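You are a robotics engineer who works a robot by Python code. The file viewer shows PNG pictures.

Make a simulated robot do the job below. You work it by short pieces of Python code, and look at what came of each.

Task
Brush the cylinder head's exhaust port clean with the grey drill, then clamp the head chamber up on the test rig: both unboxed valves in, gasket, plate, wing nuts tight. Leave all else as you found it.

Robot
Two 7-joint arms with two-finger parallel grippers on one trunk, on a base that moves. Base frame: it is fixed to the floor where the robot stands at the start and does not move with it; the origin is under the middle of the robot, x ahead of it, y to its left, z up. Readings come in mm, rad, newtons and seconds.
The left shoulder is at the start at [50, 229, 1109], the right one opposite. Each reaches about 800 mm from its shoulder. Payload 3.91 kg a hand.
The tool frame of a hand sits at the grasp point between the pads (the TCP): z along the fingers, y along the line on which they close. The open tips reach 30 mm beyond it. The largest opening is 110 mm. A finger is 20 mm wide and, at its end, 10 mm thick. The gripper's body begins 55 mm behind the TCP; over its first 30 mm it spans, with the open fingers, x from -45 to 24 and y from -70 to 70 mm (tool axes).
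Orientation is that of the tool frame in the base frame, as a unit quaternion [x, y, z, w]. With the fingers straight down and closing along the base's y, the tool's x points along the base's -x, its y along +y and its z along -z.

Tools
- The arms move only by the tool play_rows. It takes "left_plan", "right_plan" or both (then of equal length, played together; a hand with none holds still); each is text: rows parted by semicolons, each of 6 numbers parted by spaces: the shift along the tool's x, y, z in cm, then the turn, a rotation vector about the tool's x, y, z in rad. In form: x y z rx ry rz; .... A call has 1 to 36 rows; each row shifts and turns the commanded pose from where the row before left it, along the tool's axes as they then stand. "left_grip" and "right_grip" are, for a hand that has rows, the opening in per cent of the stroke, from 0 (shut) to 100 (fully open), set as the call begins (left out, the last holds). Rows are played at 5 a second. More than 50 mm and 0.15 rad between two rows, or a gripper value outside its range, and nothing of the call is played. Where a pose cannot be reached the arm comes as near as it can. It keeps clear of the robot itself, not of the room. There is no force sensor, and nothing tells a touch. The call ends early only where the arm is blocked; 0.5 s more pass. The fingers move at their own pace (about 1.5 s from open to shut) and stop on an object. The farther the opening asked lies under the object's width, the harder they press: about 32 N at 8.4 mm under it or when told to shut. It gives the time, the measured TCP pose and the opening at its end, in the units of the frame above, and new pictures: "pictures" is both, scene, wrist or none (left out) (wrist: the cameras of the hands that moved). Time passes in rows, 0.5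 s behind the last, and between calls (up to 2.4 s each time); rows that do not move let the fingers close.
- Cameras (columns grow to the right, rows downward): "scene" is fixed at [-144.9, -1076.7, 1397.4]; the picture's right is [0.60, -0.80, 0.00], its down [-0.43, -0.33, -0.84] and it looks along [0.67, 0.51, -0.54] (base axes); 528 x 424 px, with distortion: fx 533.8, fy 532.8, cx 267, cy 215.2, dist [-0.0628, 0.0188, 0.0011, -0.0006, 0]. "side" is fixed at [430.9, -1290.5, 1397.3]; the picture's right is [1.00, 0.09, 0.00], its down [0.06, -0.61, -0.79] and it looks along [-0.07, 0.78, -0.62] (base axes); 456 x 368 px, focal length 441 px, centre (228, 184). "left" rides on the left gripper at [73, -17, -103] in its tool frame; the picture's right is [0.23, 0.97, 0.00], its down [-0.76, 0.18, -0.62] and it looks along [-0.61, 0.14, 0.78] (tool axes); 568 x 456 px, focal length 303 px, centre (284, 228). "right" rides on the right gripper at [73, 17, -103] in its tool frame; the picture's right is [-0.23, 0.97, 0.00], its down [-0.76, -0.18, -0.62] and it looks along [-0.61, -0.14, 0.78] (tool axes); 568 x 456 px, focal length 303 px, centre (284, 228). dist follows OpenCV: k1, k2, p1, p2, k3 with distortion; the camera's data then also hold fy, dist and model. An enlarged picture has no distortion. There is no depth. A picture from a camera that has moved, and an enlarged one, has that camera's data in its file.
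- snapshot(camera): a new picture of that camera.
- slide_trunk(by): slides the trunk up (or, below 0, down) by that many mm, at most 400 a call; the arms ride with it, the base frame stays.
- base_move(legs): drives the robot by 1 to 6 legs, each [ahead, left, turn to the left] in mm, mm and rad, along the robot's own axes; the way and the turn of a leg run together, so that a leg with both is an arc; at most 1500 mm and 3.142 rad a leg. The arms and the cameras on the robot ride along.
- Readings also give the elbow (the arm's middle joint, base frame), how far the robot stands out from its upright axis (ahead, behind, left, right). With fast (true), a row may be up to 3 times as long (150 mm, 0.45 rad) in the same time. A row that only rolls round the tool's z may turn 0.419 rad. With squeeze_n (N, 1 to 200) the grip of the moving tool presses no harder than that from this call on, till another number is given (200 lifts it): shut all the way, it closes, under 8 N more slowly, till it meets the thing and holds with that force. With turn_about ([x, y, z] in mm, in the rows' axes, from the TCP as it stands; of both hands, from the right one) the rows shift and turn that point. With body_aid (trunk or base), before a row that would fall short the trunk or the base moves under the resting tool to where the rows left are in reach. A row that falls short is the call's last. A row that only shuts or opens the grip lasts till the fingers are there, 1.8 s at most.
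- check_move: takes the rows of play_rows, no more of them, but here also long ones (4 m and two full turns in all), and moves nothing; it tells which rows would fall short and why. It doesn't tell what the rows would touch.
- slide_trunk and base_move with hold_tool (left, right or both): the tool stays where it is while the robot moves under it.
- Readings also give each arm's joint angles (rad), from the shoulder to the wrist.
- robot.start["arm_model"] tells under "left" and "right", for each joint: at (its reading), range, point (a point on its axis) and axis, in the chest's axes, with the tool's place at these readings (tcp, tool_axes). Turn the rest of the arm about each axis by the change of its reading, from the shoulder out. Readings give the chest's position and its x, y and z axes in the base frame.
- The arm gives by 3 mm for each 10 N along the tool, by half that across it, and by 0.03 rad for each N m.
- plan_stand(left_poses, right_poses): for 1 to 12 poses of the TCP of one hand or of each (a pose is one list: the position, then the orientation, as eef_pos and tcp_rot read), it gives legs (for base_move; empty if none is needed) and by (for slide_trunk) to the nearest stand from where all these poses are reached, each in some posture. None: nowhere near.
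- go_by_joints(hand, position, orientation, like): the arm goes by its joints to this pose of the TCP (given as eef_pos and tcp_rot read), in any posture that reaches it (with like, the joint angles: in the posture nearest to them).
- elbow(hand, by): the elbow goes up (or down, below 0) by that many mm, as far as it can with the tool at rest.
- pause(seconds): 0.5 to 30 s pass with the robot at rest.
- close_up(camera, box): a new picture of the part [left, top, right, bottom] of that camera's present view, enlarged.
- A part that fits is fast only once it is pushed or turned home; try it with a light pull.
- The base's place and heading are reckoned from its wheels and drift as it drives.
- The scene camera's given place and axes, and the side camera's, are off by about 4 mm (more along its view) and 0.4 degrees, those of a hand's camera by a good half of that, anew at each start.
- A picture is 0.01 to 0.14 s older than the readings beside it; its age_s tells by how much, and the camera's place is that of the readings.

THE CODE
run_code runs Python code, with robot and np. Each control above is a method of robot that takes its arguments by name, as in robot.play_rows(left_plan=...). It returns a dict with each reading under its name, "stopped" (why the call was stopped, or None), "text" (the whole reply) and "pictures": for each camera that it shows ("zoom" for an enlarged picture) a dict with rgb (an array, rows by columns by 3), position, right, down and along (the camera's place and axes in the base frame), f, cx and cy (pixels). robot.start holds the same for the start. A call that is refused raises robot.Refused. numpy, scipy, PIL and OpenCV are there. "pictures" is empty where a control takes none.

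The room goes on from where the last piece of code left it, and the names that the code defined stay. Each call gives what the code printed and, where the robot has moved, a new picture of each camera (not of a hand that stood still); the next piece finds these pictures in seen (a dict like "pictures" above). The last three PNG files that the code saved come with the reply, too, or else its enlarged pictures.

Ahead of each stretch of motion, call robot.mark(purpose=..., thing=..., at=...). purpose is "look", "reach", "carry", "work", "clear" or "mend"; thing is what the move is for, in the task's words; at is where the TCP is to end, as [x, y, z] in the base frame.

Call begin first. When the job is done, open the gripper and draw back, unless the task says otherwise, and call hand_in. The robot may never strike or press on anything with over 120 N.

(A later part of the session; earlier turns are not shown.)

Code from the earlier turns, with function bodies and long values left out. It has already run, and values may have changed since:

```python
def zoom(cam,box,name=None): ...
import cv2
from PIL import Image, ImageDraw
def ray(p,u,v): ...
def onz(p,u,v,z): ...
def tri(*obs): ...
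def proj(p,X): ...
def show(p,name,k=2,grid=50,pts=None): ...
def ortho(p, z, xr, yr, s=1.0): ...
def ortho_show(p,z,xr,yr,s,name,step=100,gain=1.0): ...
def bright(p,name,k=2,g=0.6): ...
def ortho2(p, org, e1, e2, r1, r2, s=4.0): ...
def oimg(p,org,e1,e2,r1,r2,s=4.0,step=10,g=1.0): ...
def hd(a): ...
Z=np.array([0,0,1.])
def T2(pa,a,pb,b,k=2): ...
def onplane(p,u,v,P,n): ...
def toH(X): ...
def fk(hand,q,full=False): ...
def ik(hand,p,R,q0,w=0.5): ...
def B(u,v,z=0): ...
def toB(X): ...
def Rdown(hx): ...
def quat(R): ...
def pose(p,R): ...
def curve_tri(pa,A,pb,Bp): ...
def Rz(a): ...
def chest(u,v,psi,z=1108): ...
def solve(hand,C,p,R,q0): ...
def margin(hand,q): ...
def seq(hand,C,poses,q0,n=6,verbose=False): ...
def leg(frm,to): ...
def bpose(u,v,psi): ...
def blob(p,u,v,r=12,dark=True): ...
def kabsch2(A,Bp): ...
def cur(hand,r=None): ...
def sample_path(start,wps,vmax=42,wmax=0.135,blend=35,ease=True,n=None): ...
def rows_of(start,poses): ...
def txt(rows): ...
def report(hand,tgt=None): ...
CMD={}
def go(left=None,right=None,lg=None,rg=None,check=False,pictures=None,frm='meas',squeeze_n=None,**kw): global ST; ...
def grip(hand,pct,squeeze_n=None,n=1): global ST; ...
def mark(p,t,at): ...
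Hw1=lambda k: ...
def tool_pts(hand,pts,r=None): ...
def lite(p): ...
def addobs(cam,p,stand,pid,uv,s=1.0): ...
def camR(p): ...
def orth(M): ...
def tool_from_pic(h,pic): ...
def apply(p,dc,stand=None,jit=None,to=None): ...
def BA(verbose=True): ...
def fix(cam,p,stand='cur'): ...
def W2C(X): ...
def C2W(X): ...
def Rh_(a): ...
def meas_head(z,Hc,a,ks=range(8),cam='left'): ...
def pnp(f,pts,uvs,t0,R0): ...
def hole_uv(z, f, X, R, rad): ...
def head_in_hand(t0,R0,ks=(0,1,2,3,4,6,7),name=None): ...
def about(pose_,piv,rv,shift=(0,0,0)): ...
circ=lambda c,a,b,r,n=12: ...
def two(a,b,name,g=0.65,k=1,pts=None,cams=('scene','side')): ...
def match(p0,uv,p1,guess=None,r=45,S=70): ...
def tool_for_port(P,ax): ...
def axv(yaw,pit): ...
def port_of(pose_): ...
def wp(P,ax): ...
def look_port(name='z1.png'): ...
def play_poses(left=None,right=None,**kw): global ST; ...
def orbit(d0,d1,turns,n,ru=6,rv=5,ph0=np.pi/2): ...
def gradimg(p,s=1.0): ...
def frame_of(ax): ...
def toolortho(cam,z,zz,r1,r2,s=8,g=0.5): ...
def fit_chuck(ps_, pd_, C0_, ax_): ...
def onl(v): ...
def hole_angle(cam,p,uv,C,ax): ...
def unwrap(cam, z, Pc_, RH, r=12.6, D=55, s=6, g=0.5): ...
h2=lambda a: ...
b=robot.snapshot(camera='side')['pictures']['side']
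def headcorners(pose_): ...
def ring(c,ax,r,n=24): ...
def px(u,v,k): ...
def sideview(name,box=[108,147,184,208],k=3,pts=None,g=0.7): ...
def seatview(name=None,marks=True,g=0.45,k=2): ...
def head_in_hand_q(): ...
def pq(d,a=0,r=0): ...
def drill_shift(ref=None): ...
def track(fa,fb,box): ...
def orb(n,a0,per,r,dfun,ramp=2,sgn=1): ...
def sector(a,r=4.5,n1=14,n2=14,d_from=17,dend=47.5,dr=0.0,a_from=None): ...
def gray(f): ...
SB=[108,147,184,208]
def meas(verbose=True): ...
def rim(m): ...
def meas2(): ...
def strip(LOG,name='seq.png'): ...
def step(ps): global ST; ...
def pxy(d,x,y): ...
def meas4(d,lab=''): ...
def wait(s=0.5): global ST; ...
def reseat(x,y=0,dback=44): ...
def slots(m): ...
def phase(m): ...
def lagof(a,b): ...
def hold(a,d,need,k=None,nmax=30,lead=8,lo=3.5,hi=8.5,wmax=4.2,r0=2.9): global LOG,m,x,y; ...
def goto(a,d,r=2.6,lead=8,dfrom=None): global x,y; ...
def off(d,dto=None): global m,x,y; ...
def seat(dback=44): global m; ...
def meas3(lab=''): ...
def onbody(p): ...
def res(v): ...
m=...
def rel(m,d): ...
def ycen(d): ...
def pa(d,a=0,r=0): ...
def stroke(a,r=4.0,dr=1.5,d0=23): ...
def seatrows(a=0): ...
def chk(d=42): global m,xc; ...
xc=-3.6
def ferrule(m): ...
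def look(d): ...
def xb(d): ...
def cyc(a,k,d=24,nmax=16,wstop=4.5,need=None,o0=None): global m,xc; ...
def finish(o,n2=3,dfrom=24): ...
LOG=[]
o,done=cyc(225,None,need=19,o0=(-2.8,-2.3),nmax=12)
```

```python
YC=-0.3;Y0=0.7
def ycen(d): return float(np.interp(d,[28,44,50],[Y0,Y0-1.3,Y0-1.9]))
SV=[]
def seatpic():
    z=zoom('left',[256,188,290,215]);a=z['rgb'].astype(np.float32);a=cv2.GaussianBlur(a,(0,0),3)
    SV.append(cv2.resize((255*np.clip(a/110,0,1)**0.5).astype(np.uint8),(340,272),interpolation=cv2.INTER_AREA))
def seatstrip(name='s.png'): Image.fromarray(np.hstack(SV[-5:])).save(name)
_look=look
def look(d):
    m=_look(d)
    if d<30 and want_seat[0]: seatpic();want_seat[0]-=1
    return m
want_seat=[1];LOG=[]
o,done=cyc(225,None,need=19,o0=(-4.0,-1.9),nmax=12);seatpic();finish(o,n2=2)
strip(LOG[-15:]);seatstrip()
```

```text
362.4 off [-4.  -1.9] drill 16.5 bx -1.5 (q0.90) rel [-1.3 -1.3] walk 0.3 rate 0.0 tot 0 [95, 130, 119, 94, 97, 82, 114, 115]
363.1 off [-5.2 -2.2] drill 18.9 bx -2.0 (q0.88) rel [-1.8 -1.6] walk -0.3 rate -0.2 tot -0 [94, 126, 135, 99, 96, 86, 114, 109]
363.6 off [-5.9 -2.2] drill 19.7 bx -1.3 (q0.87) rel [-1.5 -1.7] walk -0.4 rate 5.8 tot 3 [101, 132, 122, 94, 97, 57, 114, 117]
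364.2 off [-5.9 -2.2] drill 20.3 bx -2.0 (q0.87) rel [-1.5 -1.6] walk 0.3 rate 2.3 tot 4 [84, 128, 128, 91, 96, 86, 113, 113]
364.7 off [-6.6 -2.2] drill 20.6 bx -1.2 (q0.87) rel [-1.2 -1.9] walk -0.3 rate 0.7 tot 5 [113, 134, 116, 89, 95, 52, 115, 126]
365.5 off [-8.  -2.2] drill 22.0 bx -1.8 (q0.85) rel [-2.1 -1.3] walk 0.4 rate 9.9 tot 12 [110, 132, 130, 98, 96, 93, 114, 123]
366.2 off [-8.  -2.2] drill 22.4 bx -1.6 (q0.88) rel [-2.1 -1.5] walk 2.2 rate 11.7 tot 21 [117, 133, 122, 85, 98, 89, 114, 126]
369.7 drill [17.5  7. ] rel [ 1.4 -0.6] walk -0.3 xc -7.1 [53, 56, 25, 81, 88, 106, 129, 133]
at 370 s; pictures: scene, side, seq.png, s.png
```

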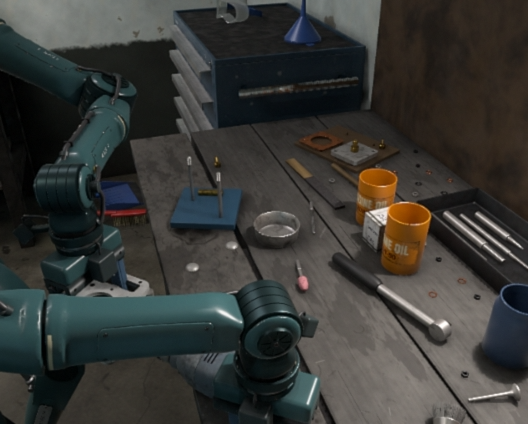

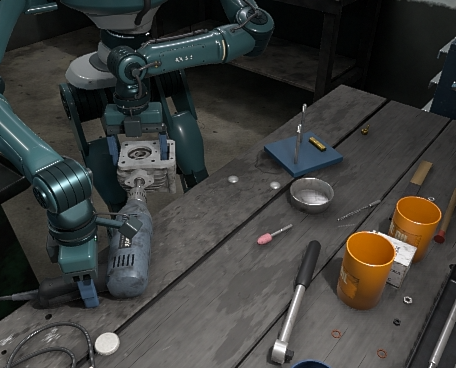

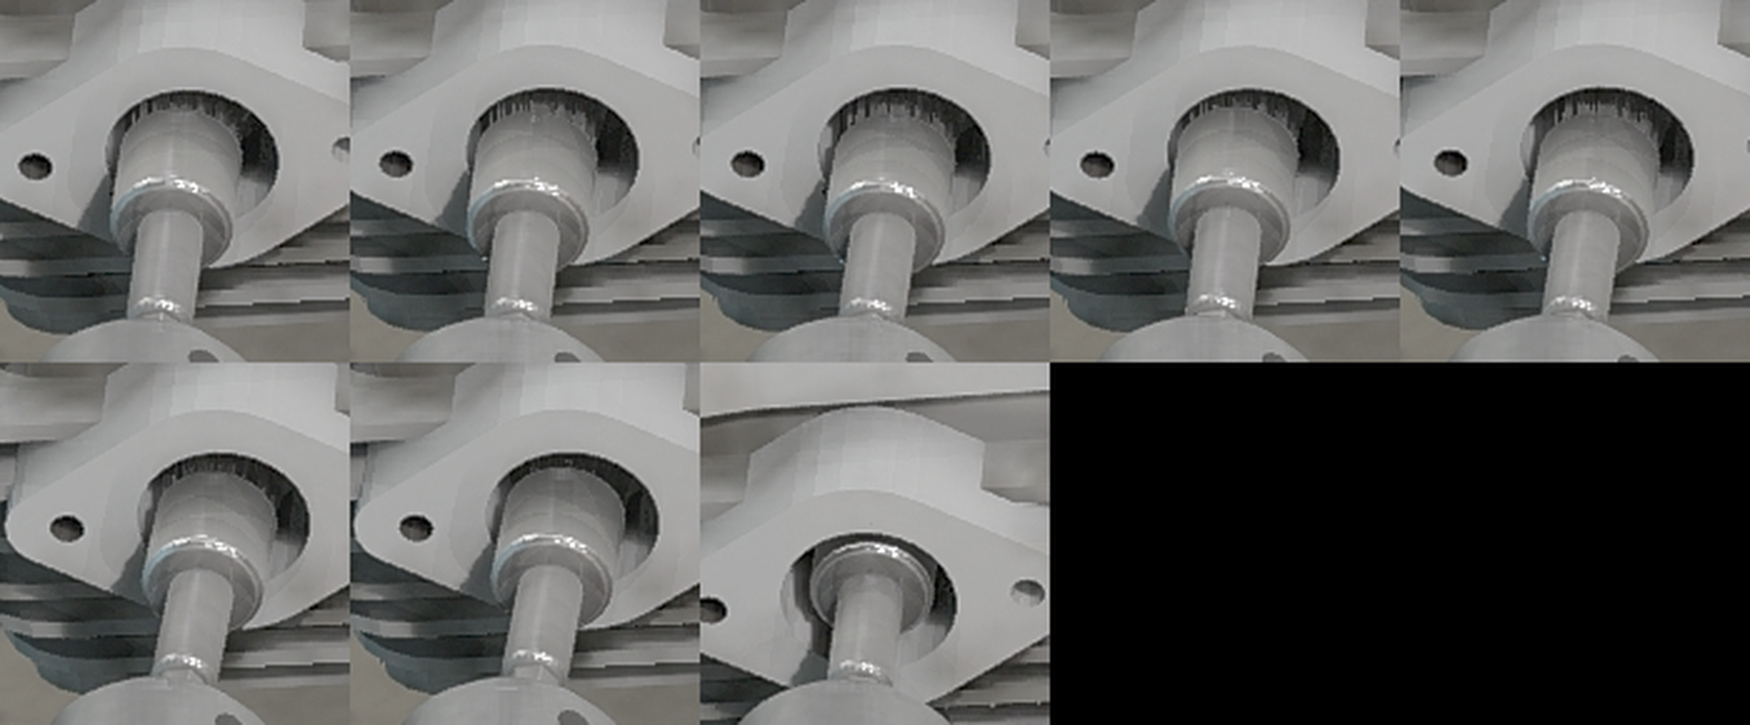

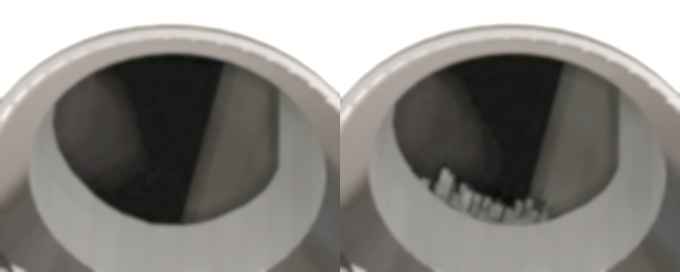

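```python
look=_look
def cyc2(a,d=42,need=19,nmax=14,wstop=5.5,o0=None):
    global m,xc
    s,c=np.sin(np.radians(a)),np.cos(np.radians(a));side=a in(45,90,225,270)
    xt=2.7*s;yt=2.6*c+{90:-0.3,270:0.3}.get(a,0)
    o=np.array([xt+(1.0*np.sign(s) if side else {0:0.8,180:-0.8}.get(a,0.4*s)),yt*(1 if side else 1.1)]) if o0 is None else np.array(o0,float)
    P=lambda q: pxy(d,xc+q[0],ycen(d)+q[1])
    step([P(0.6*o),P(o)]);tot=0;ey=0;prev=m
    for i in range(nmax):
        m=look(d);LOG.append(m);l,dt=lagof(prev,m) if i else (0,1);tot+=max(l,0)
        bx=m['bx'] if m['fq']>0.68 else m['rel'][0]-0.3-0.6*c
        print('%d: %.1f off %s drill %.1f bx %.1f (q%.2f) rel %s walk %.1f rate %.1f tot %.0f'%(a,m['t'],o.round(1),m['dsh'][0],bx,m['fq'],m['rel'].round(1),m['walk'],l/dt,tot))
        if tot>need or m['walk']>wstop: break
        loaded=i>0 and (l/dt>3 or m['walk']-prev['walk']>0.9)
        if side:
            gapx=(xt-bx)*np.sign(s)
            dx=0 if loaded else np.sign(s)*np.clip(0.7+gapx,0.7,1.8)
            if a in(45,225) and loaded: dy=(-0.5 if abs(bx)<1.3 else 0.5 if abs(bx)>2.6 else 0)*np.sign(c)
            else:
                ey=0.5*ey+0.5*(yt-m['rel'][1]) if i else 0.7*(yt-m['rel'][1])
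                dy=0.7*ey if abs(ey)>0.5 else 0;ey-=dy
        else:
            ex=xt-bx;dx=np.clip(0.8*ex,-1.5,1.5) if abs(ex)>0.5 else 0
            dy=0 if loaded or abs(ex)>1.3 else 0.55*np.sign(c)
        prev=m
        if dx or dy: o=o+np.array([dx,dy]);step([P(o)])
        else: wait(0.5)
    return o,tot
def home(o,d=42,dback=42):
    ps=[pxy(d+1.5,xc+0.3*o[0],ycen(d)+0.3*o[1]),pa(47.5),pa(50),pa(50.6),pa(50.6),pa(50.6),pa(47)]
    ps+=[pa(42)] if dback==42 else [pa(40),pxy(31,xc+xb(31),ycen(31)),pxy(dback,xc+xb(dback),ycen(dback))]
    step(ps);chk(dback)
LOG=[];SV=SV[-1:]
o,t_=cyc2(180);home(o)
o,t_=cyc2(225);home(o,dback=22);seatpic()
strip(LOG[-20:]);seatstrip()
```

```text
180: 372.7 off [-0.8 -2.9] drill 18.7 bx 0.9 (q0.62) rel [ 0.6 -2.7] walk 0.3 rate 0.0 tot 0
180: 373.1 off [-1.5 -3.4] drill 19.8 bx 1.1 (q0.63) rel [ 0.8 -3.1] walk 0.9 rate 7.6 tot 3
180: 374.0 off [-2.4 -3.4] drill 21.2 bx 0.3 (q0.61) rel [ 0.  -3.3] walk 2.3 rate 10.7 tot 13
180: 374.6 off [-2.4 -3.4] drill 21.9 bx 0.9 (q0.53) rel [ 0.6 -3.7] walk 3.0 rate 10.0 tot 19
180: 375.5 off [-3.2 -3.4] drill 22.9 bx 0.2 (q0.62) rel [-0.1 -3. ] walk 3.0 rate 6.4 tot 24
377.6 drill [20.1  7.1] rel [ 0.4 -0.4] walk 0.4 xc -7.4 [52, 63, 32, 91, 95, 44, 125, 126]
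225: 378.3 off [-2.9 -1.8] drill 22.1 bx -0.6 (q0.58) rel [-0.8 -2.2] walk -0.3 rate 0.0 tot 0
225: 379.0 off [-4.7 -1.8] drill 23.8 bx -0.8 (q0.61) rel [-1.  -2.8] walk 0.3 rate -1.7 tot 0
225: 379.8 off [-6.5 -1.4] drill 24.8 bx -2.0 (q0.57) rel [-2.1 -2. ] walk 1.0 rate 11.7 tot 9
225: 380.4 off [-6.5 -1.4] drill 24.8 bx -2.0 (q0.57) rel [-2.1 -2.2] walk 3.0 rate 10.0 tot 15
225: 381.1 off [-6.5 -1.4] drill 25.6 bx -2.1 (q0.63) rel [-2.2 -2. ] walk 3.6 rate 6.2 tot 20
383.7 drill [18.9  6.9] rel [0.2 0.6] walk -0.4 xc -7.5 [84, 122, 121, 103, 94, 42, 115, 101]
at 384 s; pictures: scene, left, side, seq.png, s.png
```

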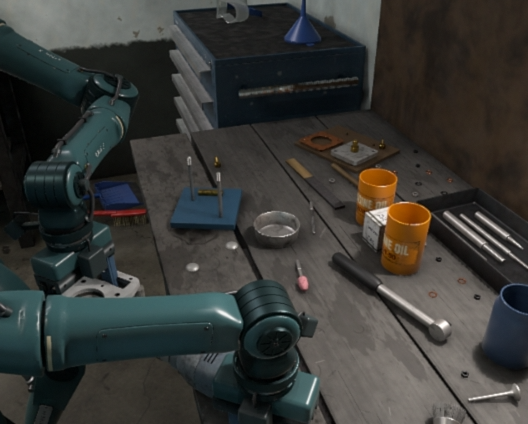

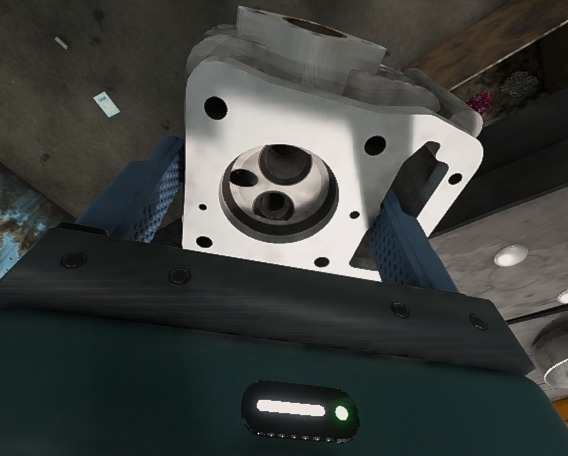

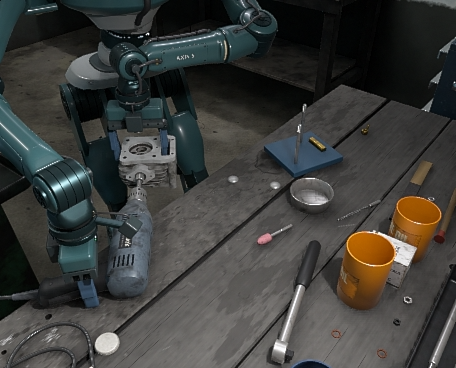

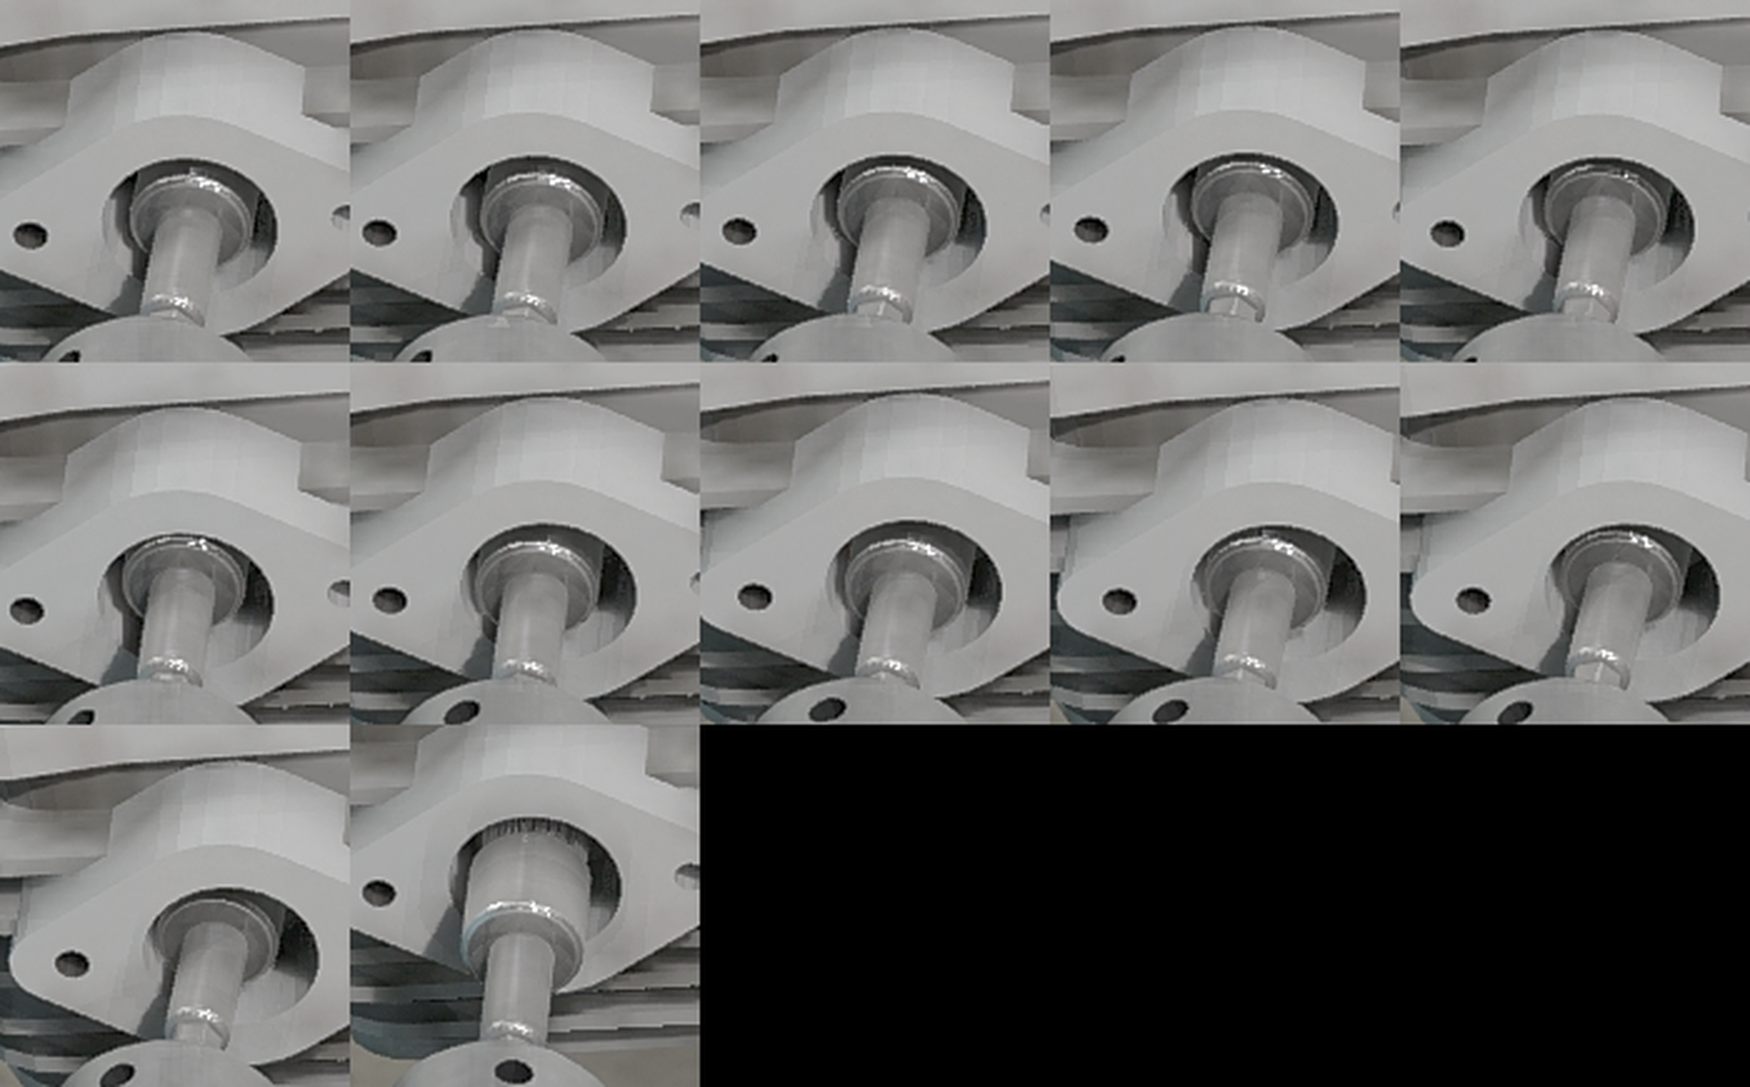

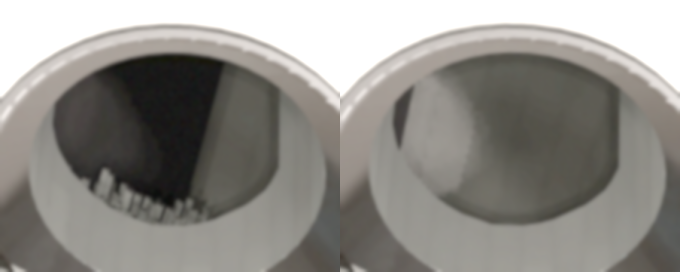

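```python
LOG=[]
step([pxy(31,xc+xb(31),ycen(31)),pa(40)]);m['walk']=0
o,t_=cyc2(270,need=26,o0=(-5.0,0.6));home(o)
o,t_=cyc2(315,need=26,o0=(-2.2,2.6));home(o)
o,t_=cyc2(0,need=26,o0=(1.0,3.0));home(o)
strip(LOG[-25:])
```

```text
270: 387.5 off [-5.   0.6] drill 26.6 bx -1.6 (q0.55) rel [-1.3 -1.2] walk -1.0 rate 0.0 tot 0
270: 388.3 off [-6.8  1.4] drill 26.4 bx -2.1 (q0.65) rel [-1.8  0.5] walk 1.0 rate 6.7 tot 5
270: 388.9 off [-6.8  1.4] drill 26.8 bx -2.2 (q0.65) rel [-1.9 -0.3] walk 2.9 rate 4.5 tot 8
270: 389.6 off [-6.8  1.4] drill 26.2 bx -2.7 (q0.67) rel [-2.4 -0.3] walk 4.9 rate 3.5 tot 10
270: 390.3 off [-6.8  1.4] drill 26.2 bx -3.5 (q0.66) rel [-3.2  0.2] walk 8.2 rate 4.7 tot 14
392.4 drill [20.5  9.9] rel [ 0.3 -0.6] walk 1.6 xc -7.8 [54, 56, 23, 86, 101, 40, 125, 134]
315: 393.4 off [-2.2  2.6] drill 21.8 bx -2.2 (q0.58) rel [-1.4  1.7] walk 0.2 rate 0.0 tot 0
315: 394.0 off [-2.2  3.2] drill 22.8 bx -2.3 (q0.66) rel [-1.5  1.7] walk 1.1 rate -2.5 tot 0
315: 394.6 off [-2.2  3.7] drill 23.2 bx -1.0 (q0.71) rel [-1.2  2.3] walk 2.9 rate 2.8 tot 2
315: 395.4 off [-2.9  3.7] drill 23.3 bx -1.0 (q0.69) rel [-1.6  3.1] walk 5.6 rate -1.0 tot 2
397.5 drill [21.   9.1] rel [ 0.9 -0.5] walk -0.3 xc -8.5 [58, 69, 30, 85, 105, 83, 128, 134]
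0: 398.4 off [1. 3.] drill 21.0 bx 1.2 (q0.73) rel [1.5 2. ] walk 0.3 rate 0.0 tot 0
0: 399.1 off [0.  3.6] drill 21.7 bx -0.7 (q0.75) rel [-0.6  2.8] walk 1.7 rate -3.1 tot 0
0: 399.7 off [0.6 3.6] drill 21.7 bx -0.3 (q0.75) rel [0.  2.8] walk 1.7 rate -1.7 tot 0
0: 400.1 off [0.6 4.1] drill 21.7 bx -0.4 (q0.74) rel [-0.3  2.9] walk 3.0 rate 1.0 tot 0
0: 400.8 off [0.6 4.1] drill 21.7 bx -0.4 (q0.74) rel [-0.3  3. ] walk 5.6 rate 0.8 tot 1
402.9 drill [22.7  8. ] rel [-0.6 -0.4] walk 0.3 xc -8.0 [71, 61, 26, 92, 93, 98, 123, 129]
at 403 s; pictures: scene, left, side, seq.png
```

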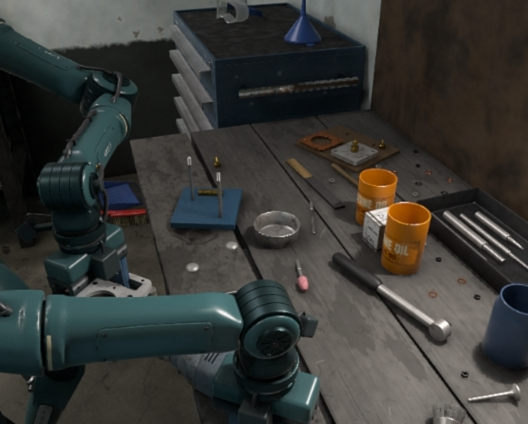

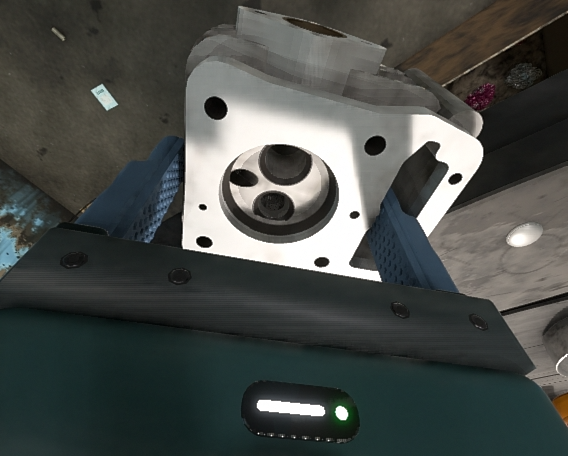

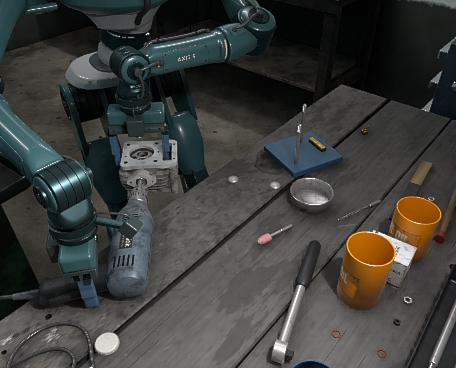

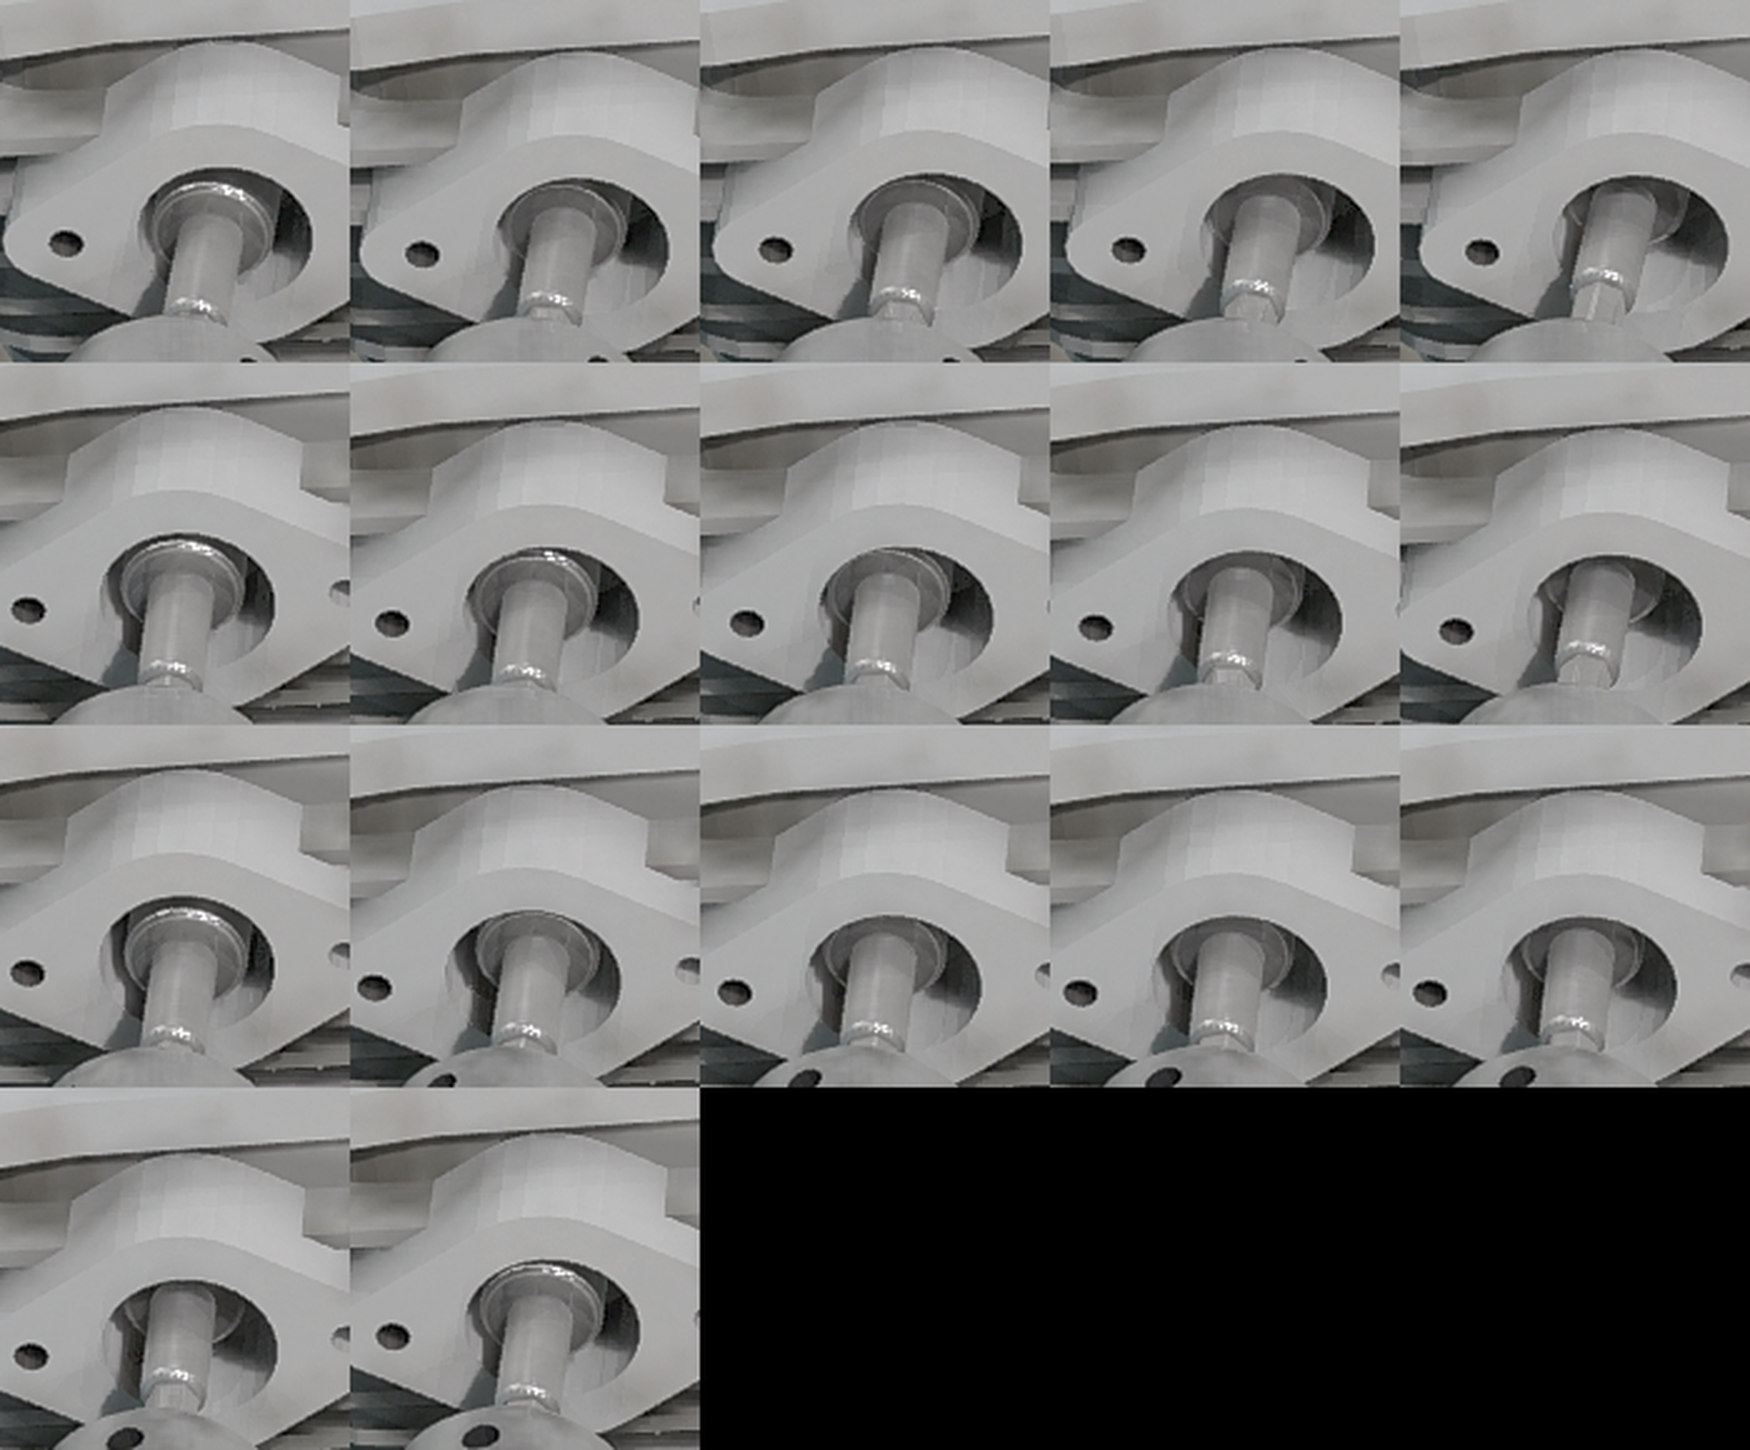

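```python
LOG=[]
o,t_=cyc2(315,d=41,need=22,o0=(-3.2,3.9),wstop=7);home(o,d=41)
o,t_=cyc2(0,d=41,need=22,o0=(1.6,4.3),wstop=7);home(o,d=41)
o,t_=cyc2(45,d=41,need=26,o0=(3.6,1.9),wstop=7);home(o,d=41)
o,t_=cyc2(90,d=41,need=26,o0=(4.2,-0.2),wstop=7);home(o,d=41)
strip(LOG[-25:])
```

```text
315: 405.7 off [-3.2  3.9] drill 24.8 bx -2.6 (q0.64) rel [-1.9  2.5] walk 0.3 rate 0.0 tot 0
315: 406.3 off [-2.6  4.4] drill 24.8 bx -0.8 (q0.69) rel [-1.2  2.9] walk 4.2 rate 6.2 tot 4
315: 407.1 off [-3.5  4.4] drill 24.6 bx -2.8 (q0.66) rel [-2.1  3.4] walk 6.2 rate 2.0 tot 5
315: 407.5 off [-2.8  4.4] drill 24.7 bx -3.2 (q0.67) rel [-2.5  3.2] walk 5.6 rate -0.1 tot 5
315: 408.3 off [-1.7  4.4] drill 24.7 bx -0.5 (q0.71) rel [-0.4  3.3] walk 6.2 rate -0.4 tot 5
315: 408.9 off [-2.8  4.4] drill 24.6 bx -2.2 (q0.68) rel [-1.5  3.3] walk 6.2 rate 0.3 tot 6
315: 409.3 off [-2.8  5. ] drill 24.5 bx -0.8 (q0.68) rel [-1.5  3.3] walk 6.2 rate 0.3 tot 6
315: 409.8 off [-3.8  5.6] drill 24.6 bx -3.0 (q0.66) rel [-2.3  3.6] walk 5.5 rate 0.5 tot 6
315: 410.4 off [-2.9  6.1] drill 24.6 bx -1.6 (q0.68) rel [-0.8  4.1] walk 5.5 rate 1.8 tot 7
315: 410.9 off [-2.9  6.6] drill 24.7 bx -1.9 (q0.59) rel [-1.2  4.9] walk 6.1 rate 0.3 tot 7
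315: 411.4 off [-2.9  7.2] drill 24.7 bx -2.2 (q0.56) rel [-1.5  5.5] walk 5.5 rate 0.9 tot 8
315: 412.1 off [-2.9  7.7] drill 24.8 bx -1.9 (q0.55) rel [-1.1  5.7] walk 5.5 rate 4.7 tot 11
315: 412.8 off [-2.9  7.7] drill 24.7 bx -2.3 (q0.57) rel [-1.5  5.9] walk 4.8 rate 2.4 tot 13
315: 413.3 off [-2.9  8.3] drill 24.6 bx -1.8 (q0.52) rel [-1.1  6.5] walk 4.9 rate 1.2 tot 13
416.2 drill [21.9  8.1] rel [ 0.6 -1.2] walk -0.3 xc -8.5 [17, 17, 15, 85, 119, 89, 131, 123]
0: 417.1 off [1.6 4.3] drill 20.9 bx -0.9 (q0.68) rel [0.  1.7] walk 0.4 rate 0.0 tot 0
0: 417.8 off [2.3 4.8] drill 20.9 bx 0.1 (q0.69) rel [0.4 2.8] walk 0.4 rate -1.5 tot 0
0: 418.3 off [2.3 5.4] drill 21.1 bx 0.1 (q0.74) rel [0.4 2.7] walk 3.0 rate 2.9 tot 1
0: 419.0 off [2.3 5.4] drill 21.3 bx 0.6 (q0.71) rel [1.  3.8] walk 5.6 rate -0.7 tot 1
0: 419.6 off [1.8 5.4] drill 21.2 bx 0.4 (q0.72) rel [0.5 3.2] walk 6.2 rate -0.6 tot 1
0: 420.2 off [1.8 5.9] drill 21.1 bx 0.4 (q0.68) rel [0.6 4.1] walk 5.6 rate -1.4 tot 1
0: 420.8 off [1.8 6.5] drill 21.3 bx -0.7 (q0.66) rel [0.2 4.4] walk 6.2 rate 2.3 tot 3
0: 421.2 off [2.4 7. ] drill 21.7 bx -0.6 (q0.65) rel [0.3 4.5] walk 5.6 rate 1.7 tot 4
0: 421.7 off [2.8 7.6] drill 21.8 bx 0.3 (q0.61) rel [1.2 5.4] walk 5.5 rate 2.7 tot 5
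0: 422.2 off [2.8 8.1] drill 21.7 bx 0.2 (q0.59) rel [1.1 6. ] walk 4.9 rate 7.7 tot 9
0: 422.9 off [2.8 8.1] drill 21.8 bx 0.0 (q0.57) rel [0.9 6.3] walk 4.8 rate 1.8 tot 10
0: 423.3 off [2.8 8.7] drill 21.7 bx 0.0 (q0.56) rel [0.9 6.4] walk 4.9 rate -1.6 tot 10
0: 423.8 off [2.8 9.2] drill 21.7 bx 0.3 (q0.52) rel [1.2 7.2] walk 4.2 rate -0.5 tot 10
0: 424.6 off [2.8 9.8] drill 21.7 bx 0.5 (q0.54) rel [1.4 7.1] walk 4.3 rate 1.8 tot 11
427.1 drill [22.7 10. ] rel [ 0.1 -1.6] walk 1.0 xc -8.6 [13, 17, 16, 86, 108, 94, 132, 119]
45: 428.0 off [3.6 1.9] drill 20.6 bx 1.7 (q0.63) rel [2.5 0.9] walk 0.3 rate 0.0 tot 0
45: 428.7 off [4.5 2.4] drill 20.0 bx 1.7 (q0.69) rel [2.  1.4] walk -0.3 rate -4.5 tot 0
45: 429.4 off [5.4 2.4] drill 20.1 bx 2.1 (q0.60) rel [2.8 1.5] walk 0.4 rate 6.0 tot 4
45: 430.0 off [5.4 2.4] drill 20.1 bx 1.3 (q0.74) rel [2.5 1.4] walk 4.3 rate 7.0 tot 8
45: 430.7 off [5.4 2.4] drill 20.5 bx 1.9 (q0.72) rel [3.1 1.6] walk 6.9 rate 2.5 tot 10
45: 431.4 off [5.4 2.4] drill 20.8 bx 2.0 (q0.72) rel [3.  1.7] walk 7.5 rate 0.4 tot 10
433.4 drill [22.8  9.9] rel [ 0.7 -1.1] walk 0.9 xc -9.2 [14, 18, 14, 82, 106, 100, 131, 137]
90: 434.2 off [ 4.2 -0.2] drill 20.5 bx 2.7 (q0.63) rel [ 3.  -1.3] walk -0.4 rate 0.0 tot 0
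90: 434.9 off [4.9 0.3] drill 19.6 bx 2.8 (q0.65) rel [ 3.1 -0.3] walk 0.3 rate 16.1 tot 11
90: 435.5 off [4.9 0.3] drill 19.0 bx 2.9 (q0.64) rel [ 3.2 -0.5] walk 0.3 rate 18.2 tot 22
90: 436.2 off [4.9 0.3] drill 19.1 bx 2.6 (q0.67) rel [ 2.9 -0.5] walk 0.3 rate -4.1 tot 22
90: 436.9 off [5.8 0.3] drill 19.1 bx 2.9 (q0.65) rel [ 3.2 -0.7] walk 0.3 rate -2.1 tot 22
90: 437.9 off [6.5 0.3] drill 17.7 bx 3.4 (q0.68) rel [ 3.5 -0.8] walk 0.3 rate 1.7 tot 24
90: 438.6 off [7.2 0.3] drill 16.3 bx 3.6 (q0.59) rel [ 3.9 -0.7] walk 1.6 rate 4.5 tot 27
440.7 drill [21.3  7. ] rel [-0.2 -1.7] walk -0.3 xc -9.1 [15, 20, 18, 87, 115, 89, 132, 119]
at 441 s; pictures: scene, side, seq.png
```

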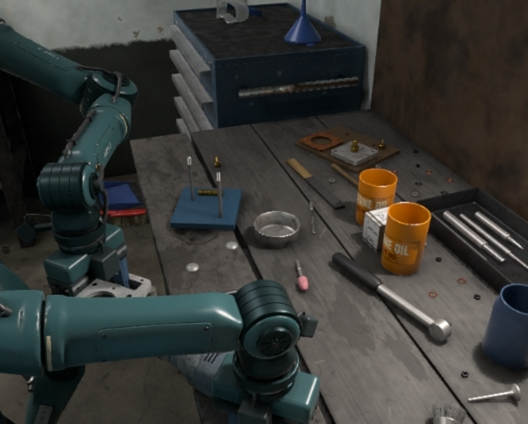

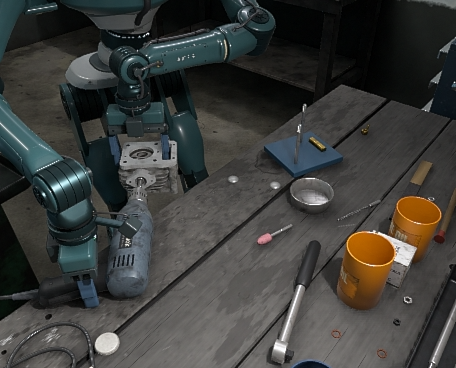

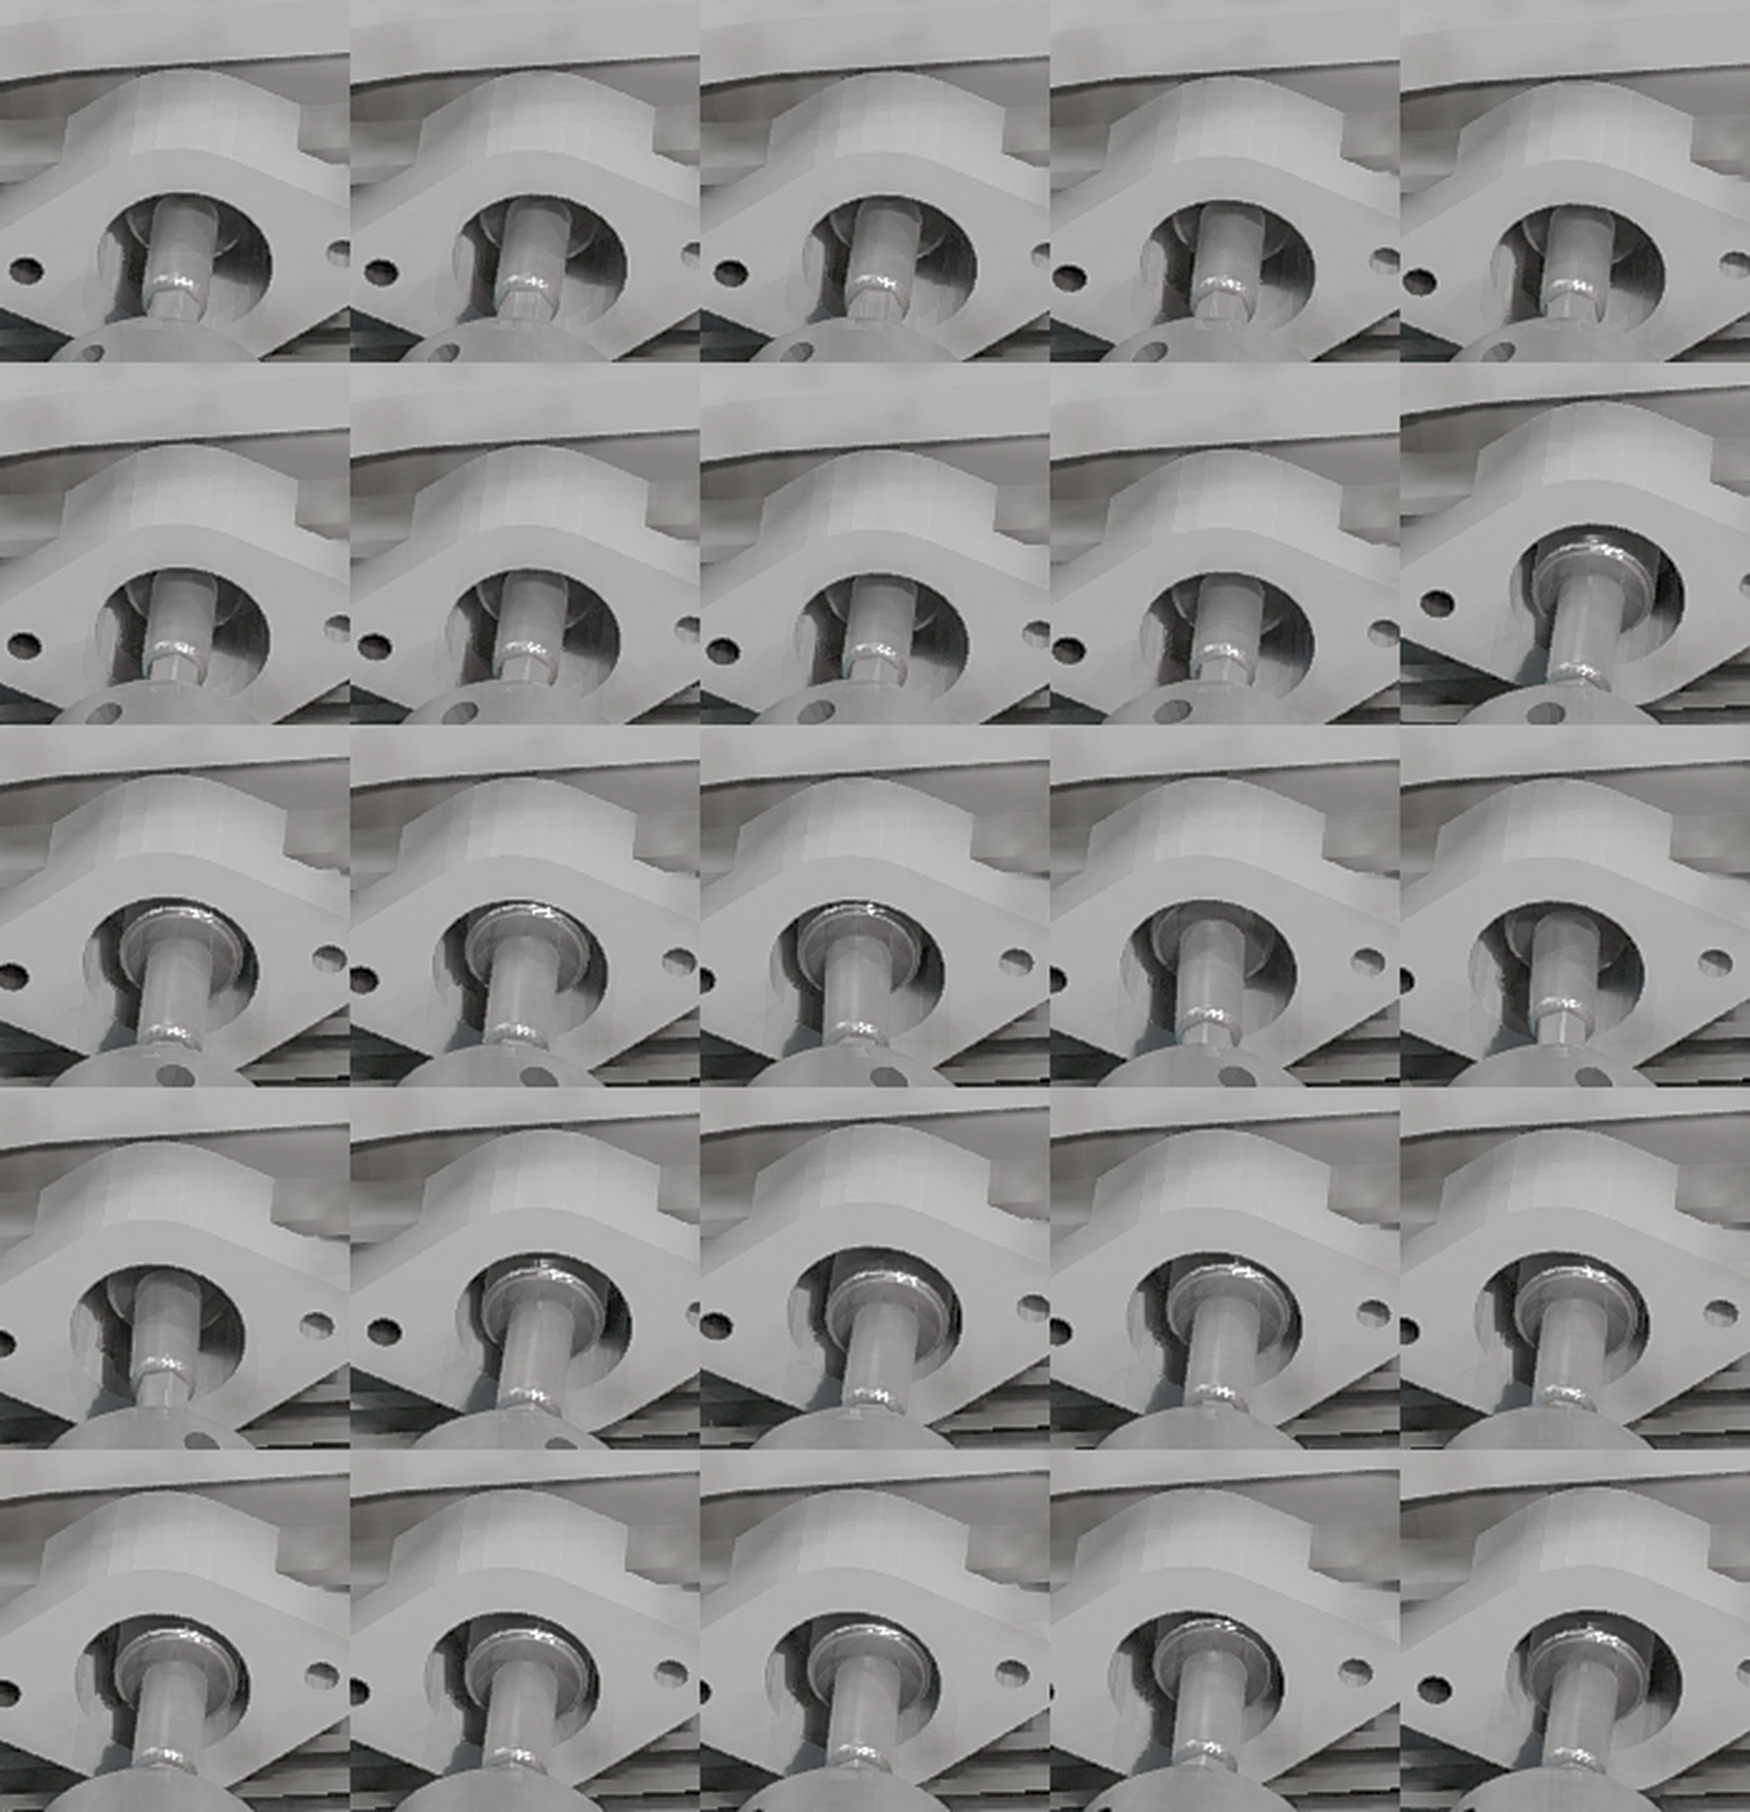

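```python
cam=fix('side',zoom('side',SB))['position']
def inspect_pose(Pp,tilt=0.25,ang=22):
    e=cam-Pp;e/=np.linalg.norm(e)
    yy=np.cross(Z,e);yy/=np.linalg.norm(yy);zz=np.cross(e,yy)
    n=np.cos(np.radians(ang))*zz+np.sin(np.radians(ang))*yy
    xh=e*np.cos(tilt)+n*np.sin(tilt)
    return tool_for_port(Pp,-xh),xh
for Pp in (B(480,-350,990),B(510,-350,980),B(540,-360,980)):
    ip,xh=inspect_pose(Pp);print(toB(ip[0]),toB(xh),np.degrees(np.arcsin(xh[2])),proj(fix('side',b),Pp))
    out=pxy(-22,xc+2.2,Y0)
    wl=[(out[0]+Z*70+B(5,0,0),out[1]),ip]
    ps=[pxy(32,xc+1.2,ycen(32)),pxy(14,xc+2.2,Y0),pxy(-8,xc+2.2,Y0)]
    ps+=sample_path(ps[-1],[out]+wl,blend=12,ease=True)
    r=robot.check_move(left_plan=txt(rows_of(CMD['left'],ps)));print(len(ps),r['text'])
    print([ (tuple(toB(port_of(q)).round()),round(headcorners(q)[:,2].min())) for q in ps[2:]])
```

```text
[ 417.2 -312.1  979.8] [ 0.6 -0.4  0.7] 40.9825113481151 [144.1 108.7]
12 every row is in reach
[((np.float64(438.0), np.float64(-345.0), np.float64(828.0)), 784), ((np.float64(429.0), np.float64(-335.0), np.float64(839.0)), 795), ((np.float64(432.0), np.float64(-335.0), np.float64(879.0)), 835), ((np.float64(441.0), np.float64(-338.0), np.float64(908.0)), 853), ((np.float64(450.0), np.float64(-342.0), np.float64(924.0)), 855), ((np.float64(459.0), np.float64(-345.0), np.float64(940.0)), 858), ((np.float64(467.0), np.float64(-348.0), np.float64(956.0)), 863), ((np.float64(474.0), np.float64(-349.0), np.float64(972.0)), 870), ((np.float64(478.0), np.float64(-350.0), np.float64(984.0)), 876), ((np.float64(480.0), np.float64(-350.0), np.float64(990.0)), 879)]
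[ 448.3 -310.9  968.1] [ 0.6 -0.4  0.7] 42.30356724735157 [155.4 118.3]
12 every row is in reach
[((np.float64(438.0), np.float64(-345.0), np.float64(828.0)), 784), ((np.float64(429.0), np.float64(-335.0), np.float64(839.0)), 795), ((np.float64(432.0), np.float64(-335.0), np.float64(880.0)), 836), ((np.float64(445.0), np.float64(-339.0), np.float64(908.0)), 852), ((np.float64(460.0), np.float64(-343.0), np.float64(921.0)), 851), ((np.float64(474.0), np.float64(-346.0), np.float64(936.0)), 853), ((np.float64(486.0), np.float64(-348.0), np.float64(950.0)), 855), ((np.float64(498.0), np.float64(-349.0), np.float64(964.0)), 860), ((np.float64(506.0), np.float64(-350.0), np.float64(975.0)), 865), ((np.float64(510.0), np.float64(-350.0), np.float64(980.0)), 867)]
[ 479.  -320.1  966.9] [ 0.6 -0.4  0.7] 43.291912041859234 [162.5 125.6]
12 every row is in reach
[((np.float64(438.0), np.float64(-345.0), np.float64(828.0)), 784), ((np.float64(429.0), np.float64(-335.0), np.float64(840.0)), 796), ((np.float64(432.0), np.float64(-335.0), np.float64(881.0)), 837), ((np.float64(449.0), np.float64(-340.0), np.float64(908.0)), 852), ((np.float64(469.0), np.float64(-346.0), np.float64(922.0)), 851), ((np.float64(488.0), np.float64(-350.0), np.float64(936.0)), 852), ((np.float64(506.0), np.float64(-354.0), np.float64(950.0)), 854), ((np.float64(523.0), np.float64(-358.0), np.float64(964.0)), 859), ((np.float64(535.0), np.float64(-359.0), np.float64(975.0)), 864), ((np.float64(540.0), np.float64(-360.0), np.float64(980.0)), 866)]
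at 443 s; pictures: scene, side, 726_zoom.png
```

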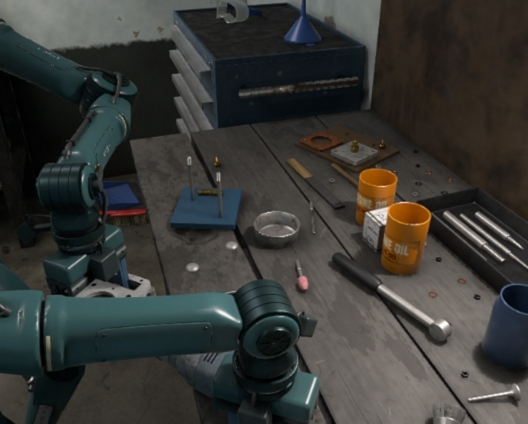

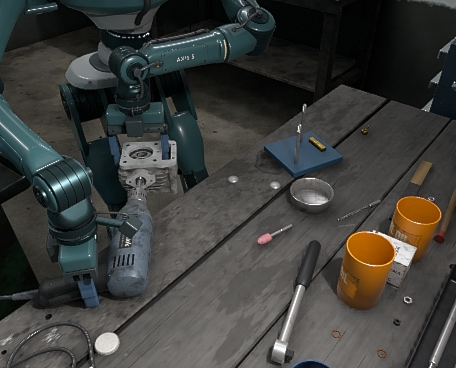

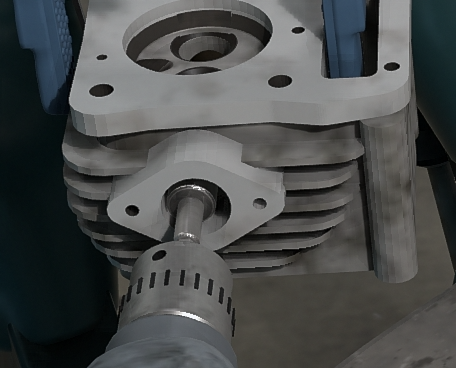

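```python
Pp=B(480,-350,990);ip,xh=inspect_pose(Pp)
mark('look',"exhaust port",ip[0])
step([pxy(34,xc+1.0,ycen(34)),pxy(24,xc+2.2,Y0),pxy(18,xc+2.2,Y0)]);LOG=[];m=look(18);LOG.append(m);seatpic();print(m['walk'],m['rel'],m['bx'])
if m['walk']<2.0 and abs(m['bx'])<2.2:
    xo=xc+2.2-0.6*m['bx']
    ps=[pxy(10,xo,Y0),pxy(-6,xo,Y0),pxy(-20,xo,Y0)];out=pxy(-25,xo,Y0)
    ps+=sample_path(ps[-1],[out,(out[0]+Z*70+B(5,0,0),out[1]),ip],blend=12)
    play_poses(left=ps)
    fb=fix('side',b);c=proj(fb,Pp);z=zoom('side',[int(c[0])-38,int(c[1])-30,int(c[0])+38,int(c[1])+31])
    a_=z['rgb'][110:260,140:320];Image.fromarray((255*(a_/255.)**0.55).astype(np.uint8)).resize((1080,900),Image.LANCZOS).save('z.png')
seatstrip()
```

```text
-0.26432613 [ 0.9 -0.9] 0.5510521697998071
t 447.5 stopped: None
left B[ 415.8 -311.2  977.8] w=91.8 q=[ 1.31 -0.1  -1.68  2.04  0.57 -1.82  1.77] elb=[ 519.3  -32.4 1108.4] errB=[-1.4  0.9 -2. ] rot(mrad,B)=[ 4.4 -1.9  1.4]
right B[ 605.5 -602.9  832.8] w=56.8 q=[ 1.11  0.63 -1.22  0.9  -1.91  1.39 -0.96] elb=[ 309.  -571.2 1082.7] errB=[ 0.7 -2.2 -1.7] rot(mrad,B)=[-5.8 -5.5 -3.6]
at 448 s; pictures: scene, left, side, z.png, s.png
```

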